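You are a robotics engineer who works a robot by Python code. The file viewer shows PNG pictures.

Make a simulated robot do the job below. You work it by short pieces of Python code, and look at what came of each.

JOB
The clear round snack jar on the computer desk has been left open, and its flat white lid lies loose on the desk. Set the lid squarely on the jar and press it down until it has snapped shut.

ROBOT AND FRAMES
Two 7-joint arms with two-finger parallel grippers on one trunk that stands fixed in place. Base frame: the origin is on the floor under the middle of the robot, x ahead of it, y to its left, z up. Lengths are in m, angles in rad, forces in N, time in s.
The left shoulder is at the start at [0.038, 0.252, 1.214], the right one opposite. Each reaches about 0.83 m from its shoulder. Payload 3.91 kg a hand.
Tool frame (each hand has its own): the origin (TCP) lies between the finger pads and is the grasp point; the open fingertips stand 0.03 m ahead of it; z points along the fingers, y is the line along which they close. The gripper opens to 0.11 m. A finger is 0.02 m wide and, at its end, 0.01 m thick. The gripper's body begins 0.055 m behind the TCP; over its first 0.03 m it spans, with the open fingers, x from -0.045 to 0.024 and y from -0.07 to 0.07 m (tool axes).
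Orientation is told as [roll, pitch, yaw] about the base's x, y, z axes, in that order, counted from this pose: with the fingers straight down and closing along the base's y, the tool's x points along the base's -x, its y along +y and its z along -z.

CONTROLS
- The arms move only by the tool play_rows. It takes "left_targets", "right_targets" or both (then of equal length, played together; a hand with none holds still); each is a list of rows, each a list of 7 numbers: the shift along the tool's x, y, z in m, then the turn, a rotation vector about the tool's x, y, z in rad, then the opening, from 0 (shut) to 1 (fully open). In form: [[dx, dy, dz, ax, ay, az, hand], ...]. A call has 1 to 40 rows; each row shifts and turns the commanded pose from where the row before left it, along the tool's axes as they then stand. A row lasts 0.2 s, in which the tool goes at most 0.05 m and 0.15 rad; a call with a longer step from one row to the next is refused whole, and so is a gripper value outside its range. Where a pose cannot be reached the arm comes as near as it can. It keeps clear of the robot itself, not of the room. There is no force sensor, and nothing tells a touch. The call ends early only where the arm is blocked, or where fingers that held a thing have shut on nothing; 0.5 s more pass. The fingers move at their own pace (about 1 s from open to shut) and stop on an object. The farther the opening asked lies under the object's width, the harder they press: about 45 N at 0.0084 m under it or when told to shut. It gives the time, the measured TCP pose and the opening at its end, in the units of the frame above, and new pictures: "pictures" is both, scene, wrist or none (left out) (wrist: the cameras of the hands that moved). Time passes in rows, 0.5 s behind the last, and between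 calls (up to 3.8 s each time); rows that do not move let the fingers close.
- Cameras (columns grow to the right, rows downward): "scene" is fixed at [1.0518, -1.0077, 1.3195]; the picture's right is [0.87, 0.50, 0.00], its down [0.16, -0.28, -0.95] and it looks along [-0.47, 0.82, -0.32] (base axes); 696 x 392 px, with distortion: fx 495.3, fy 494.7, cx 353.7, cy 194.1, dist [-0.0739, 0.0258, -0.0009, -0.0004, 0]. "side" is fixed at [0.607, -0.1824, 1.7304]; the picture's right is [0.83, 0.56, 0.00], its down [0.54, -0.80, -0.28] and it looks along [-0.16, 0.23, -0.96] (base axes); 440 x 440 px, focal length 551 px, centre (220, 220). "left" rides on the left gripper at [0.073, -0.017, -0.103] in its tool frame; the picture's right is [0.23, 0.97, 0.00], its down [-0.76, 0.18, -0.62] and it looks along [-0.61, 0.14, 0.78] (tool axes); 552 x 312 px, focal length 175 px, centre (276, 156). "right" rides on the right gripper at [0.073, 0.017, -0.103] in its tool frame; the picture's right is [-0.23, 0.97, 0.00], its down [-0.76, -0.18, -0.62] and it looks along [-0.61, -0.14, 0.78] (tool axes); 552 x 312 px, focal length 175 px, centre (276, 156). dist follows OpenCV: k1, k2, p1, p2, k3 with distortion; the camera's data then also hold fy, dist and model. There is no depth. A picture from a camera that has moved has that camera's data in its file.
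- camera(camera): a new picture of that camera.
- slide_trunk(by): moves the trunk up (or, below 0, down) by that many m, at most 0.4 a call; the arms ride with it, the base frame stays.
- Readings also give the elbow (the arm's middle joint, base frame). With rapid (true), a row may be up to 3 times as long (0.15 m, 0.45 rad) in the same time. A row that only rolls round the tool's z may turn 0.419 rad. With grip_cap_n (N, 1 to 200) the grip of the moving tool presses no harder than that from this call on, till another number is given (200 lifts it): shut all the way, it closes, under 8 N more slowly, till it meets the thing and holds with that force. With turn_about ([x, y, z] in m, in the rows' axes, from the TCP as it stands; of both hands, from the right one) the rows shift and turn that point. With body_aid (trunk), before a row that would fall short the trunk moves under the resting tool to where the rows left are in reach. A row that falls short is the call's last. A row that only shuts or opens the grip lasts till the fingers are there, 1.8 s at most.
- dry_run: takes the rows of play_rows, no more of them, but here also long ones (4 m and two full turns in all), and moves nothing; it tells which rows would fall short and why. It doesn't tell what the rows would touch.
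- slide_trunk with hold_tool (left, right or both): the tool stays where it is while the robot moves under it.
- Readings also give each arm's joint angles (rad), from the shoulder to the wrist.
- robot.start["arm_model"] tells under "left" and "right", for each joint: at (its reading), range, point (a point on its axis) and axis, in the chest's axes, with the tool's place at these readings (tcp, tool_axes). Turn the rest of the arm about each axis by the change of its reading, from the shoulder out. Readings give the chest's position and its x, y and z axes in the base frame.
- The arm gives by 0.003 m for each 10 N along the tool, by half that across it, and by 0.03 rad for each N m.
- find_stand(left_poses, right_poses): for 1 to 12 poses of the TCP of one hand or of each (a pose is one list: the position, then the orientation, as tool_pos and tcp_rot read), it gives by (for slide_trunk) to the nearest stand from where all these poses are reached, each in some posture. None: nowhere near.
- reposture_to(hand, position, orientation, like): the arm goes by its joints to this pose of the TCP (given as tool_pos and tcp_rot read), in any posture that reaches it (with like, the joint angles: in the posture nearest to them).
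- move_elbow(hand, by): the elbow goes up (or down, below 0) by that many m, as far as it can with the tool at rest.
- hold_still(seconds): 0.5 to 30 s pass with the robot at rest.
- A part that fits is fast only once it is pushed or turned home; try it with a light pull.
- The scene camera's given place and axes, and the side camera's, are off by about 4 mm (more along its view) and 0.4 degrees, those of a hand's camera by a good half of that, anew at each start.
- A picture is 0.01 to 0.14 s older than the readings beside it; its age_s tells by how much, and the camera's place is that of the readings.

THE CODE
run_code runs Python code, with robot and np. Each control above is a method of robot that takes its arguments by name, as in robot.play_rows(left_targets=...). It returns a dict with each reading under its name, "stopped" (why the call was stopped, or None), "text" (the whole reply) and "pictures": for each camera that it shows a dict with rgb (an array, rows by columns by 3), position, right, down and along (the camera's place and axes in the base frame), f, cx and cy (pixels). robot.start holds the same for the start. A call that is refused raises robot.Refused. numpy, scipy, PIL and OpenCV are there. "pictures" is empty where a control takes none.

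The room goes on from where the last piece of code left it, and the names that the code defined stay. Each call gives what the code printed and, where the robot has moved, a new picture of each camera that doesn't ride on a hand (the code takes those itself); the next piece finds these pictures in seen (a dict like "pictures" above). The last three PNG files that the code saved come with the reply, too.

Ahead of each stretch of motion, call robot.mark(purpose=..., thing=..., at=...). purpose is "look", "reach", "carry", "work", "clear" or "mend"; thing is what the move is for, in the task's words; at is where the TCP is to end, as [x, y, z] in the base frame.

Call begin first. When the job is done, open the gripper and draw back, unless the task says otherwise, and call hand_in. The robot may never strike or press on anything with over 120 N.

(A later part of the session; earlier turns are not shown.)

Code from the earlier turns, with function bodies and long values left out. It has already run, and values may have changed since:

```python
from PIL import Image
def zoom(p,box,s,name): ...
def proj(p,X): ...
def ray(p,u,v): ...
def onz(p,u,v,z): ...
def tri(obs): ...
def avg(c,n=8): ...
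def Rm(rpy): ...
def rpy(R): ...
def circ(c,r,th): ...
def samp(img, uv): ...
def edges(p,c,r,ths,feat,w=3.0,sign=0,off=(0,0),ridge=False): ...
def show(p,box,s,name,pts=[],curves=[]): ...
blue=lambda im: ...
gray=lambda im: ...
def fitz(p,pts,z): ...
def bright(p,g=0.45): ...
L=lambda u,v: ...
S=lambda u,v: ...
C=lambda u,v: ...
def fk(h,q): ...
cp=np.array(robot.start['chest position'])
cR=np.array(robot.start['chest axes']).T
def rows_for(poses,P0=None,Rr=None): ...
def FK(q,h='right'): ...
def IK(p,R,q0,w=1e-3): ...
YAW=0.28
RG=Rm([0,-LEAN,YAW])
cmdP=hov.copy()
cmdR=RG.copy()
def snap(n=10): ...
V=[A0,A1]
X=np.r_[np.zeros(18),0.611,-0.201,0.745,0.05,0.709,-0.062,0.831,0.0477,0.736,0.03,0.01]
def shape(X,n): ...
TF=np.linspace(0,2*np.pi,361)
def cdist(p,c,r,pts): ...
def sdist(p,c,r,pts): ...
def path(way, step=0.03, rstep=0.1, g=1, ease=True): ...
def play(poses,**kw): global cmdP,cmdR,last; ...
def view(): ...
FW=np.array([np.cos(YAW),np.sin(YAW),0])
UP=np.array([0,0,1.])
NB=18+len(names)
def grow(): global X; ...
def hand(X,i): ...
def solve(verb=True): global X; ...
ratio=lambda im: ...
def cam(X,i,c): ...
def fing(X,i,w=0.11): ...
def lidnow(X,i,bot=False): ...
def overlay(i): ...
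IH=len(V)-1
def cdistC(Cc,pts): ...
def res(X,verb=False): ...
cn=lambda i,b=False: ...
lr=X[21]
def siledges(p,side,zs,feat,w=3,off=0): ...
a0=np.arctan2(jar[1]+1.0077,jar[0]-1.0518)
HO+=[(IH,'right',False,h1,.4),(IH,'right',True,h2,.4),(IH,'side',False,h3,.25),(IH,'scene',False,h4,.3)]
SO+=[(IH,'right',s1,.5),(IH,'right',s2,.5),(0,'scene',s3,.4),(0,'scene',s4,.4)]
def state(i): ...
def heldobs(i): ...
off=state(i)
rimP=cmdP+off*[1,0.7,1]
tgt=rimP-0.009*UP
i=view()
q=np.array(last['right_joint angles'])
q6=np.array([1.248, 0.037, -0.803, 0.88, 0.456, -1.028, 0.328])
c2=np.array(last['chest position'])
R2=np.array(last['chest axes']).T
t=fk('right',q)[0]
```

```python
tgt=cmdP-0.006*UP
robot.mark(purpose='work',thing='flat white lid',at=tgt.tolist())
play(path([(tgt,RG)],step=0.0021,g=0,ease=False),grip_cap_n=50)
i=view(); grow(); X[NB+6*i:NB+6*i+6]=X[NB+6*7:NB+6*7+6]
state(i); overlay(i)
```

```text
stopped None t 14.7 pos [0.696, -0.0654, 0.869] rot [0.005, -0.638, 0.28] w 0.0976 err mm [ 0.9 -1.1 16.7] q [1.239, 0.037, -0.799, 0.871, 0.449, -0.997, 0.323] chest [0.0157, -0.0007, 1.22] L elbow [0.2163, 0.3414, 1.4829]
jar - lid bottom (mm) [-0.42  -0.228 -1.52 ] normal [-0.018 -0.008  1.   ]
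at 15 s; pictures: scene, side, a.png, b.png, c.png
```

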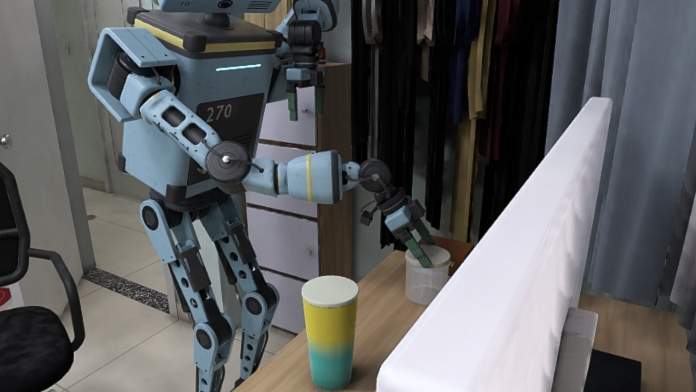

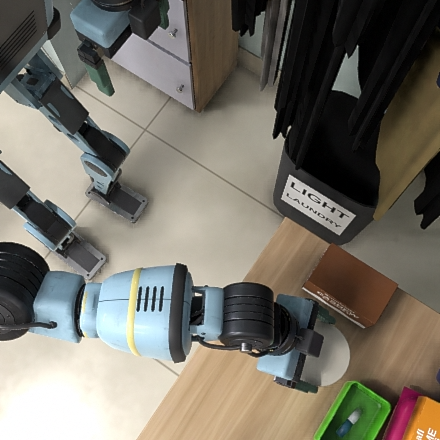

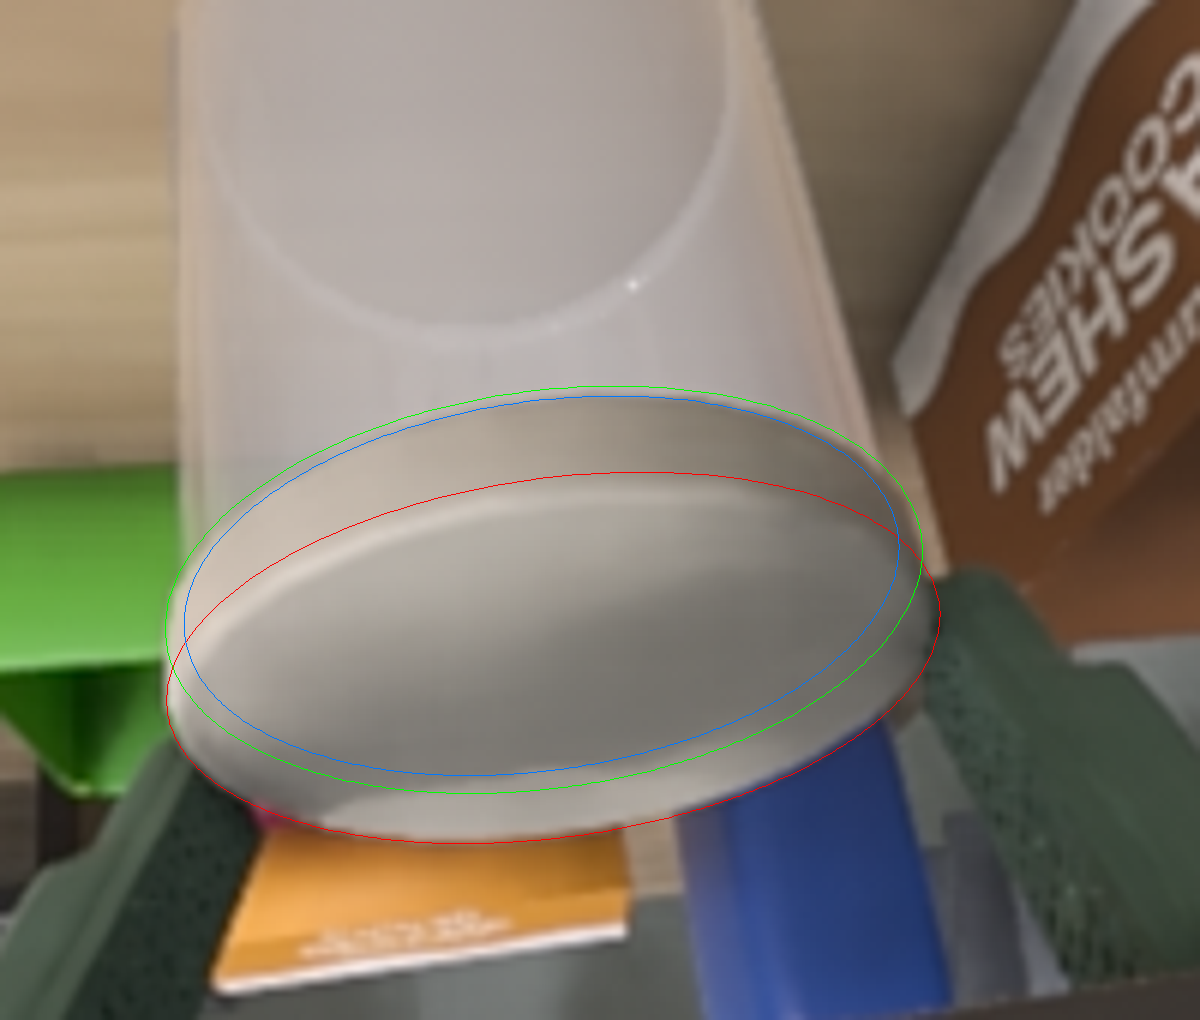

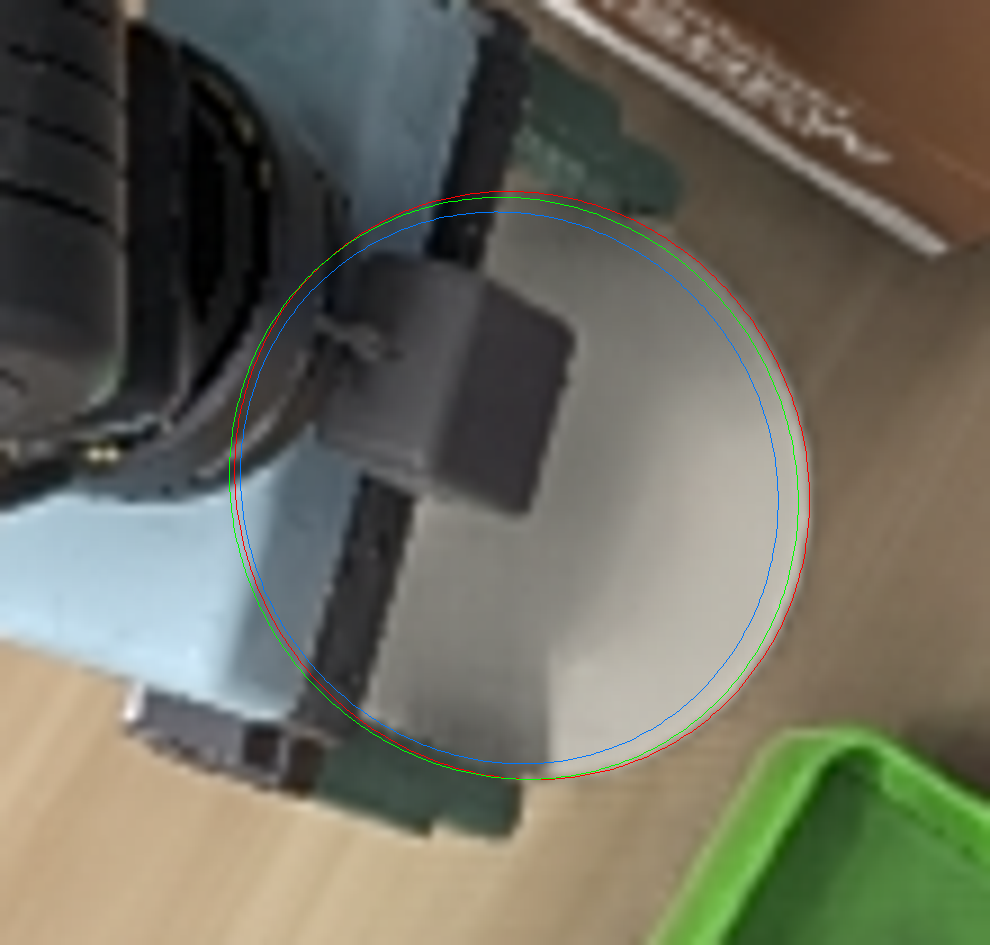

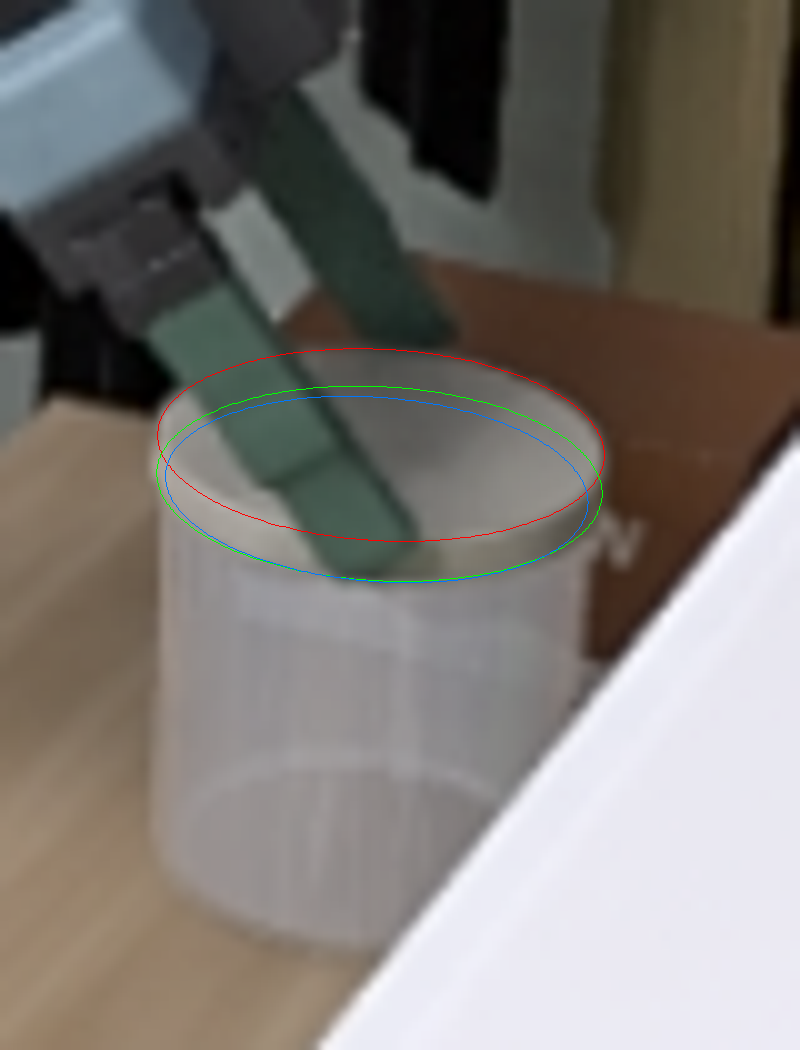

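```python
seatP=np.r_[cmdP[:2],0.8690]
tgt=seatP+0.008*UP
robot.mark(purpose='work',thing='flat white lid',at=tgt.tolist())
play(path([(tgt,RG)],step=0.0055,g=0,ease=False))
i=view(); grow(); X[NB+6*i:NB+6*i+6]=X[NB+6*6:NB+6*6+6]
state(i)
def overlay2(i):
    for c,box,s,n in [('right',(180,0,380,170),6,'a.png'),('scene',(390,210,470,315),10,'c.png')]:
        p=cam(X,i,c); cj,rj=shape(X,'jar'); show(bright(p,.8),box,s,n,[],[proj(p,circ(cj,rj,TF)),proj(p,circ([cj[0],cj[1],X[26]],rj,TF))])
overlay2(i)
a=np.hstack([bright(V[k]['scene'],.8)['rgb'][225:315,395:460] for k in (7,i)]); Image.fromarray(a).resize((1300,900),Image.BICUBIC).save('b.png')
```

```text
stopped None t 16.6 pos [0.696, -0.0648, 0.8772] rot [0.003, -0.616, 0.28] w 0.0976 err mm [ 0.9 -0.5  0.2] q [1.248, 0.044, -0.794, 0.902, 0.456, -1.049, 0.326] chest [0.0184, 0.0002, 1.2195] L elbow [0.2128, 0.3452, 1.4807]
jar - lid bottom (mm) [ 0.615  0.634 -9.781] normal [0.003 0.    1.   ]
at 17 s; pictures: scene, side, a.png, c.png, b.png
```

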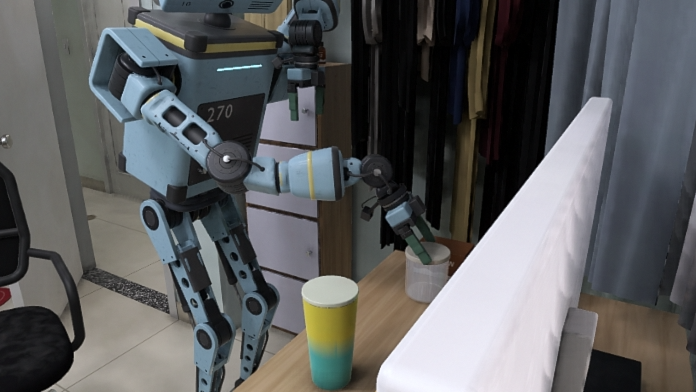

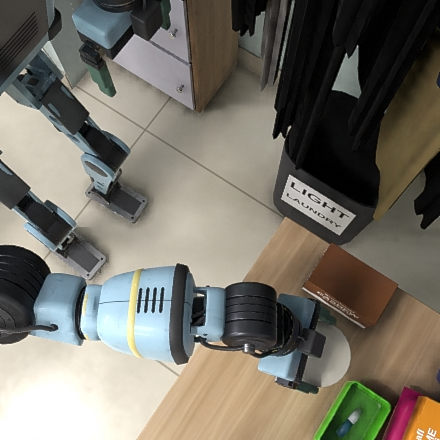

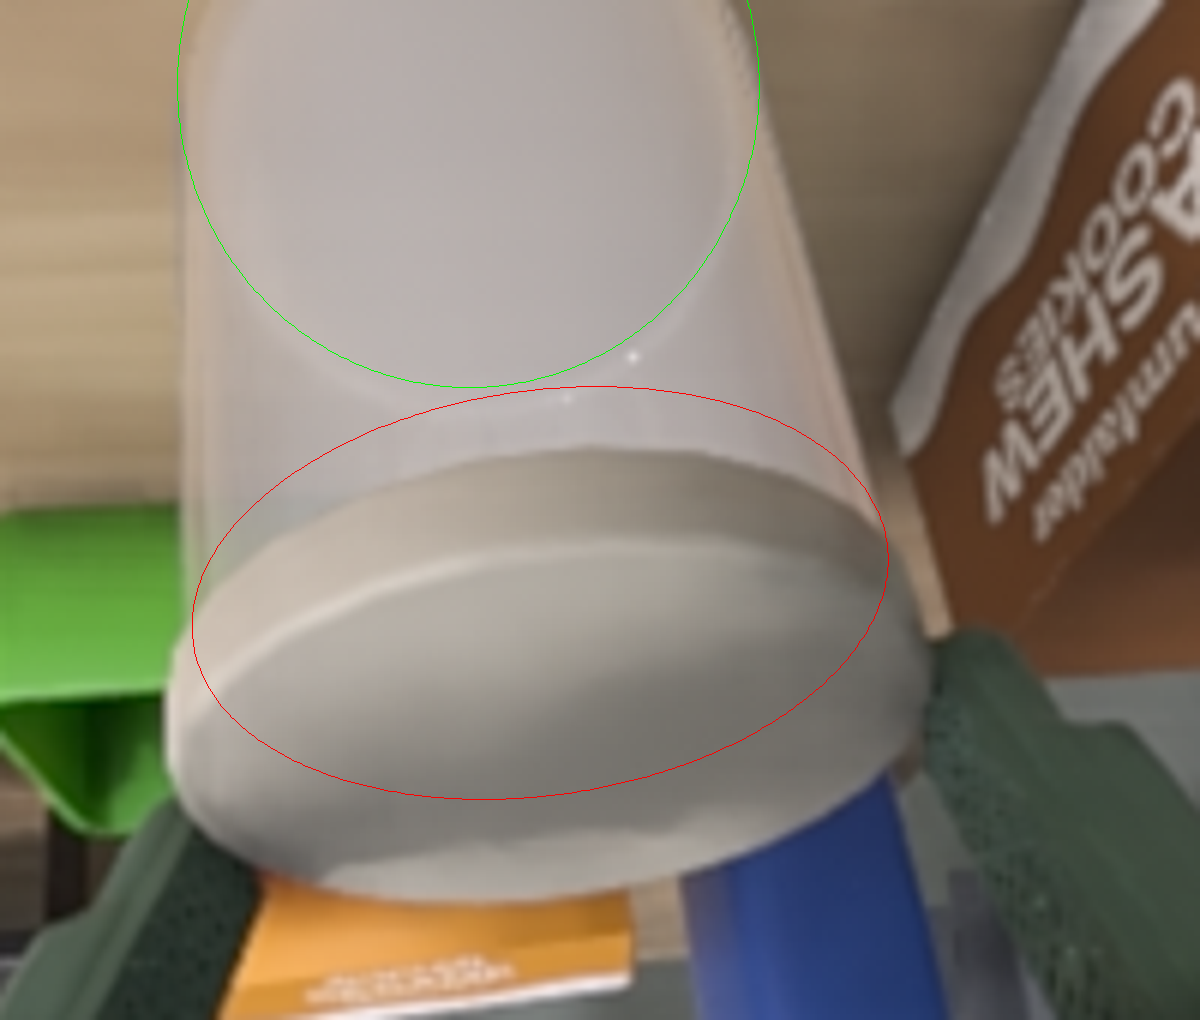

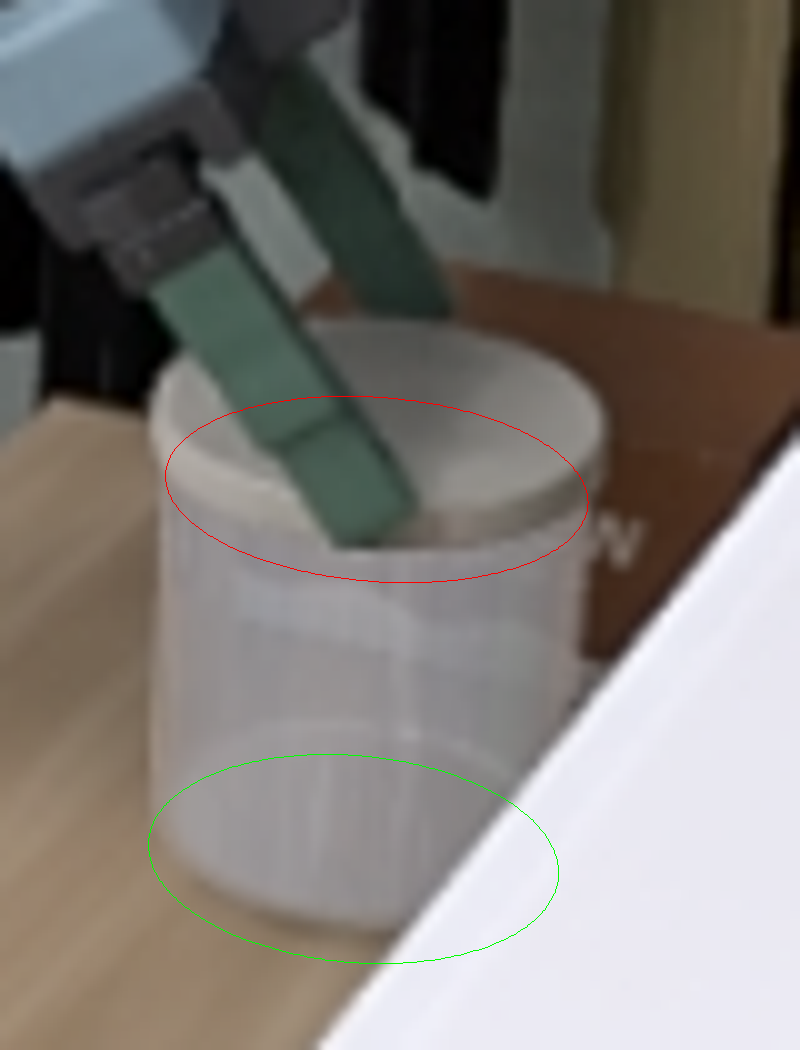

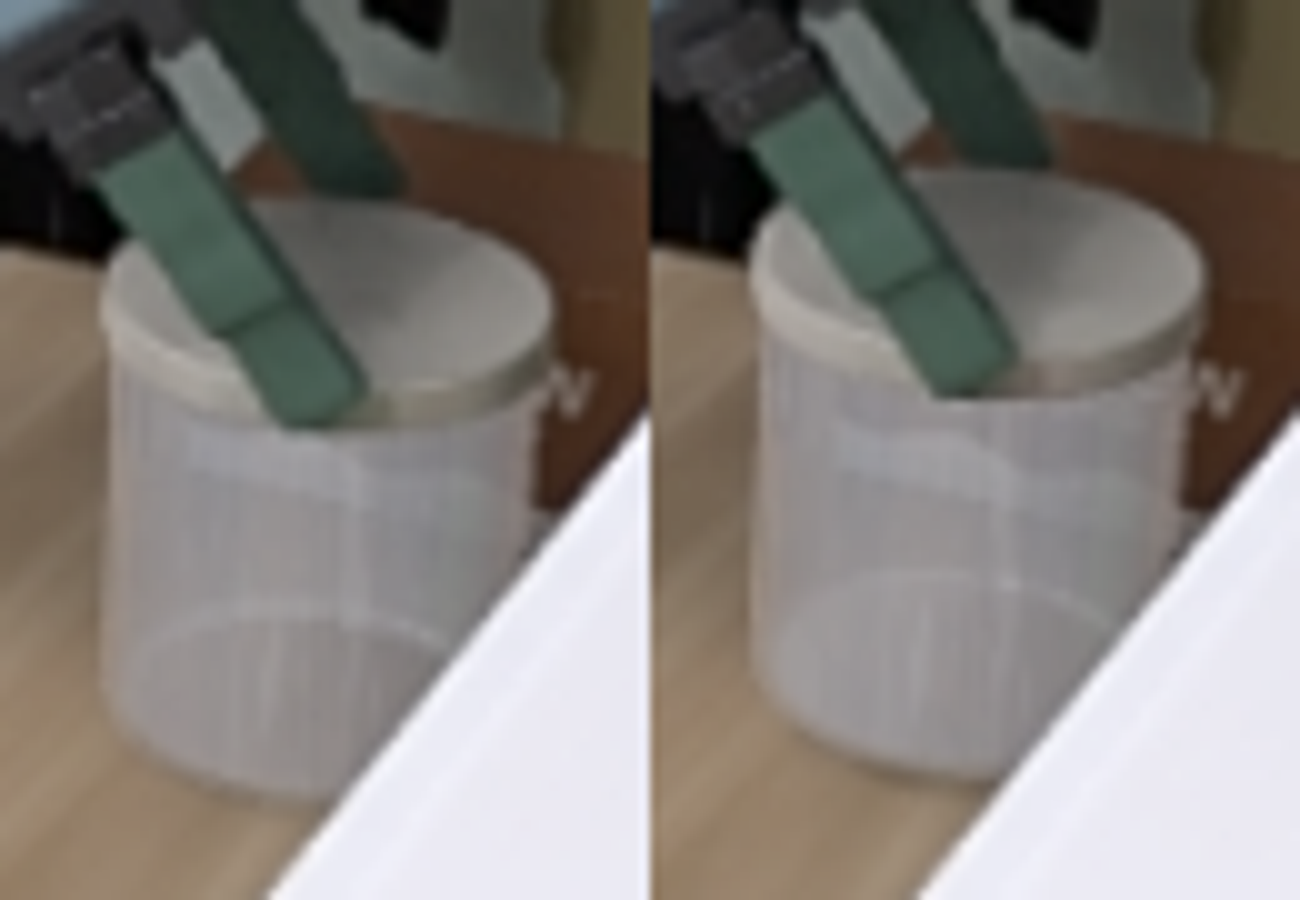

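```python
tgt=seatP-0.001*UP
robot.mark(purpose='carry',thing='snack jar with its lid',at=tgt.tolist())
play(path([(tgt,RG)],step=0.0031,g=0,ease=False))
end=cmdP+0.10*UP-0.10*FW
robot.mark(purpose='clear',thing='flat white lid',at=end.tolist())
r=play([(cmdP,cmdR,1)])
if r['right_width']>0.107:
    play(path([(cmdP+0.035*UP-0.02*FW,RG),(end,RG)],step=0.027,g=1))
i=view(); grow()
zoom(V[i]['right'],(180,0,380,170),5,'a.png')
p=cam(X,i,'side'); cj,rj=shape(X,'jar'); show(p,(260,300,370,405),8,'b.png',[],[proj(p,circ([cj[0],cj[1],0.8468],lr,TF))])
zoom(bright(V[i]['scene'],.8),(385,215,480,320),9,'c.png')
```

```text
stopped None t 17.7 pos [0.6944, -0.0649, 0.869] rot [0.003, -0.62, 0.279] w 0.0976 err mm [-0.7 -0.6  1. ] q [1.239, 0.038, -0.796, 0.885, 0.449, -1.023, 0.325] chest [0.0181, 0.0001, 1.2196] L elbow [0.2128, 0.3452, 1.4807]
stopped None t 18.4 pos [0.6955, -0.0643, 0.8671] rot [0.002, -0.622, 0.28] w 0.11 err mm [ 0.4 -0.  -0.9] q [1.237, 0.038, -0.796, 0.883, 0.449, -1.021, 0.325] chest [0.0181, 0.0002, 1.2195] L elbow [0.2128, 0.3452, 1.4807]
stopped None t 21.0 pos [0.5984, -0.0929, 0.9688] rot [0.003, -0.619, 0.278] w 0.11 err mm [-0.6 -1.   0.8] q [1.124, 0.286, -0.766, 1.634, 0.478, -1.485, 0.518] chest [0.018, 0.0002, 1.2199] L elbow [0.2133, 0.3412, 1.4823]
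at 21 s; pictures: scene, side, a.png, b.png, c.png
```

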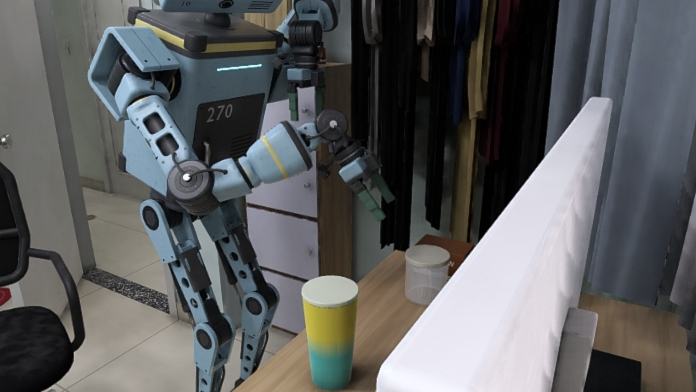

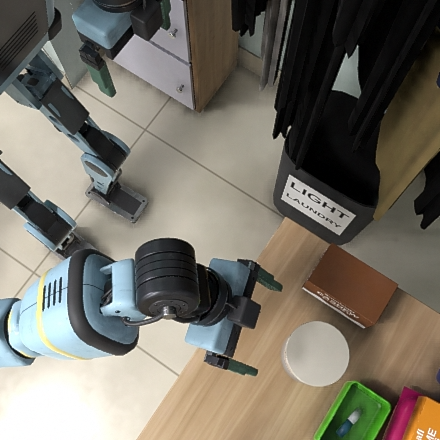

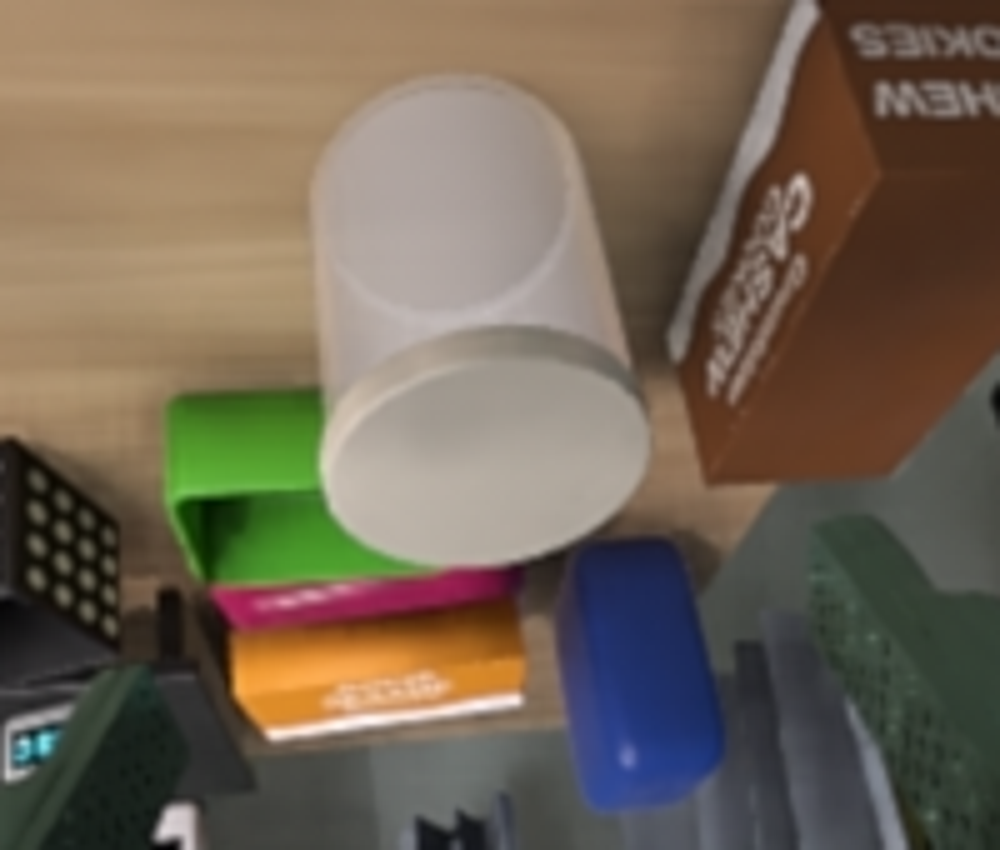

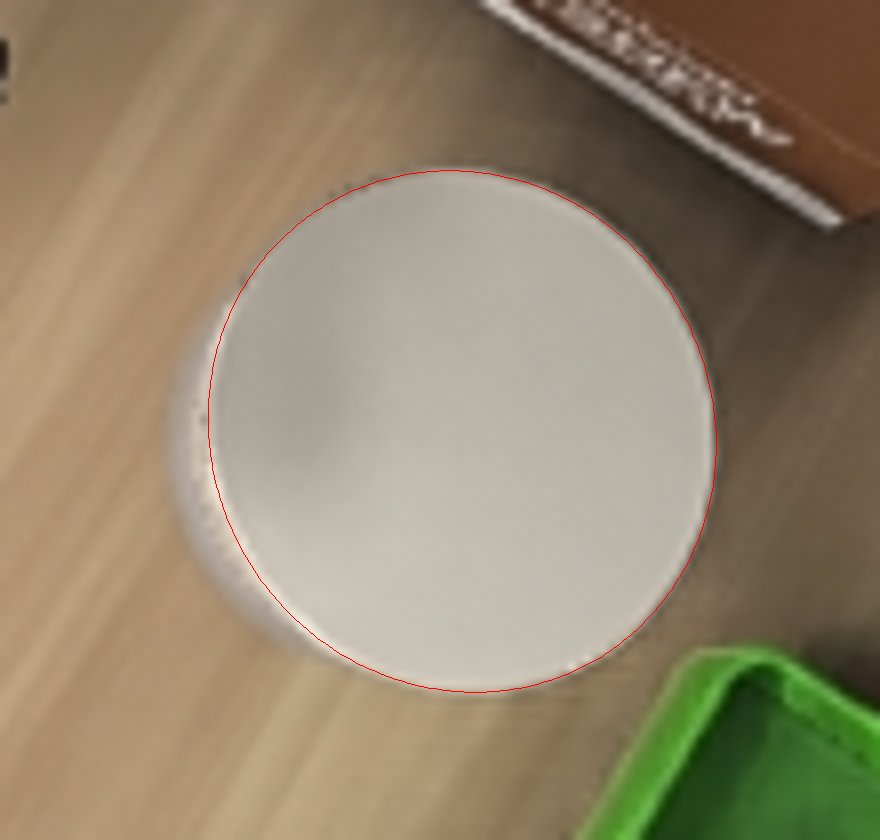

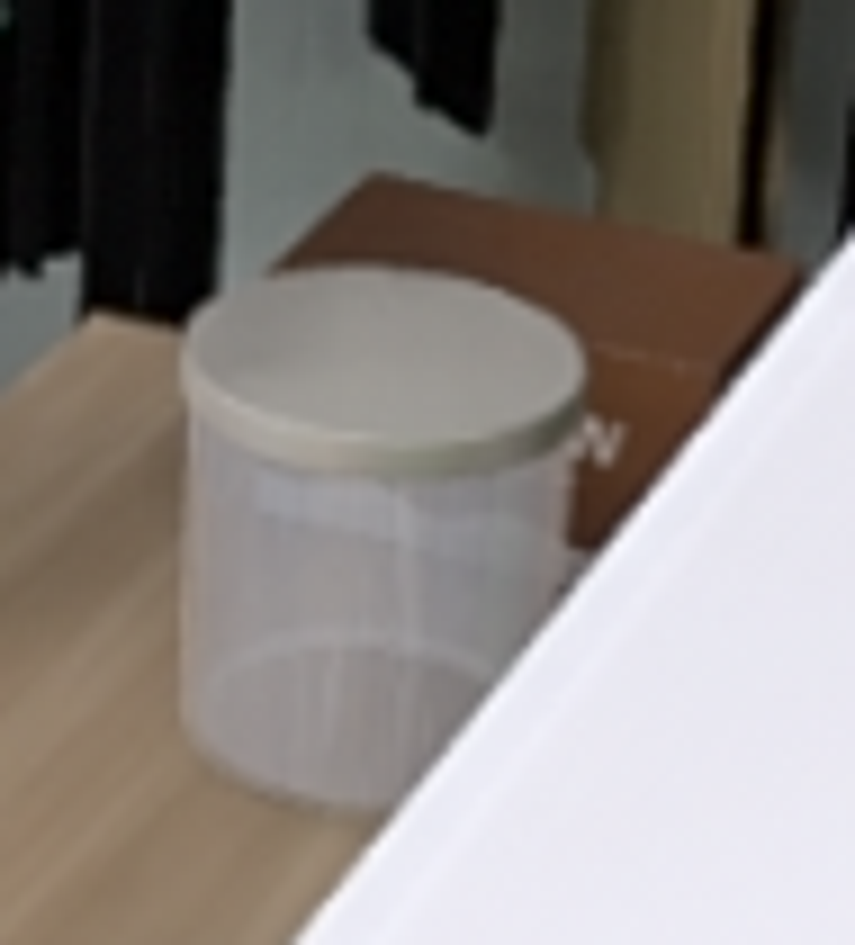

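Request:
hand_in()

```text
Handed in.
```

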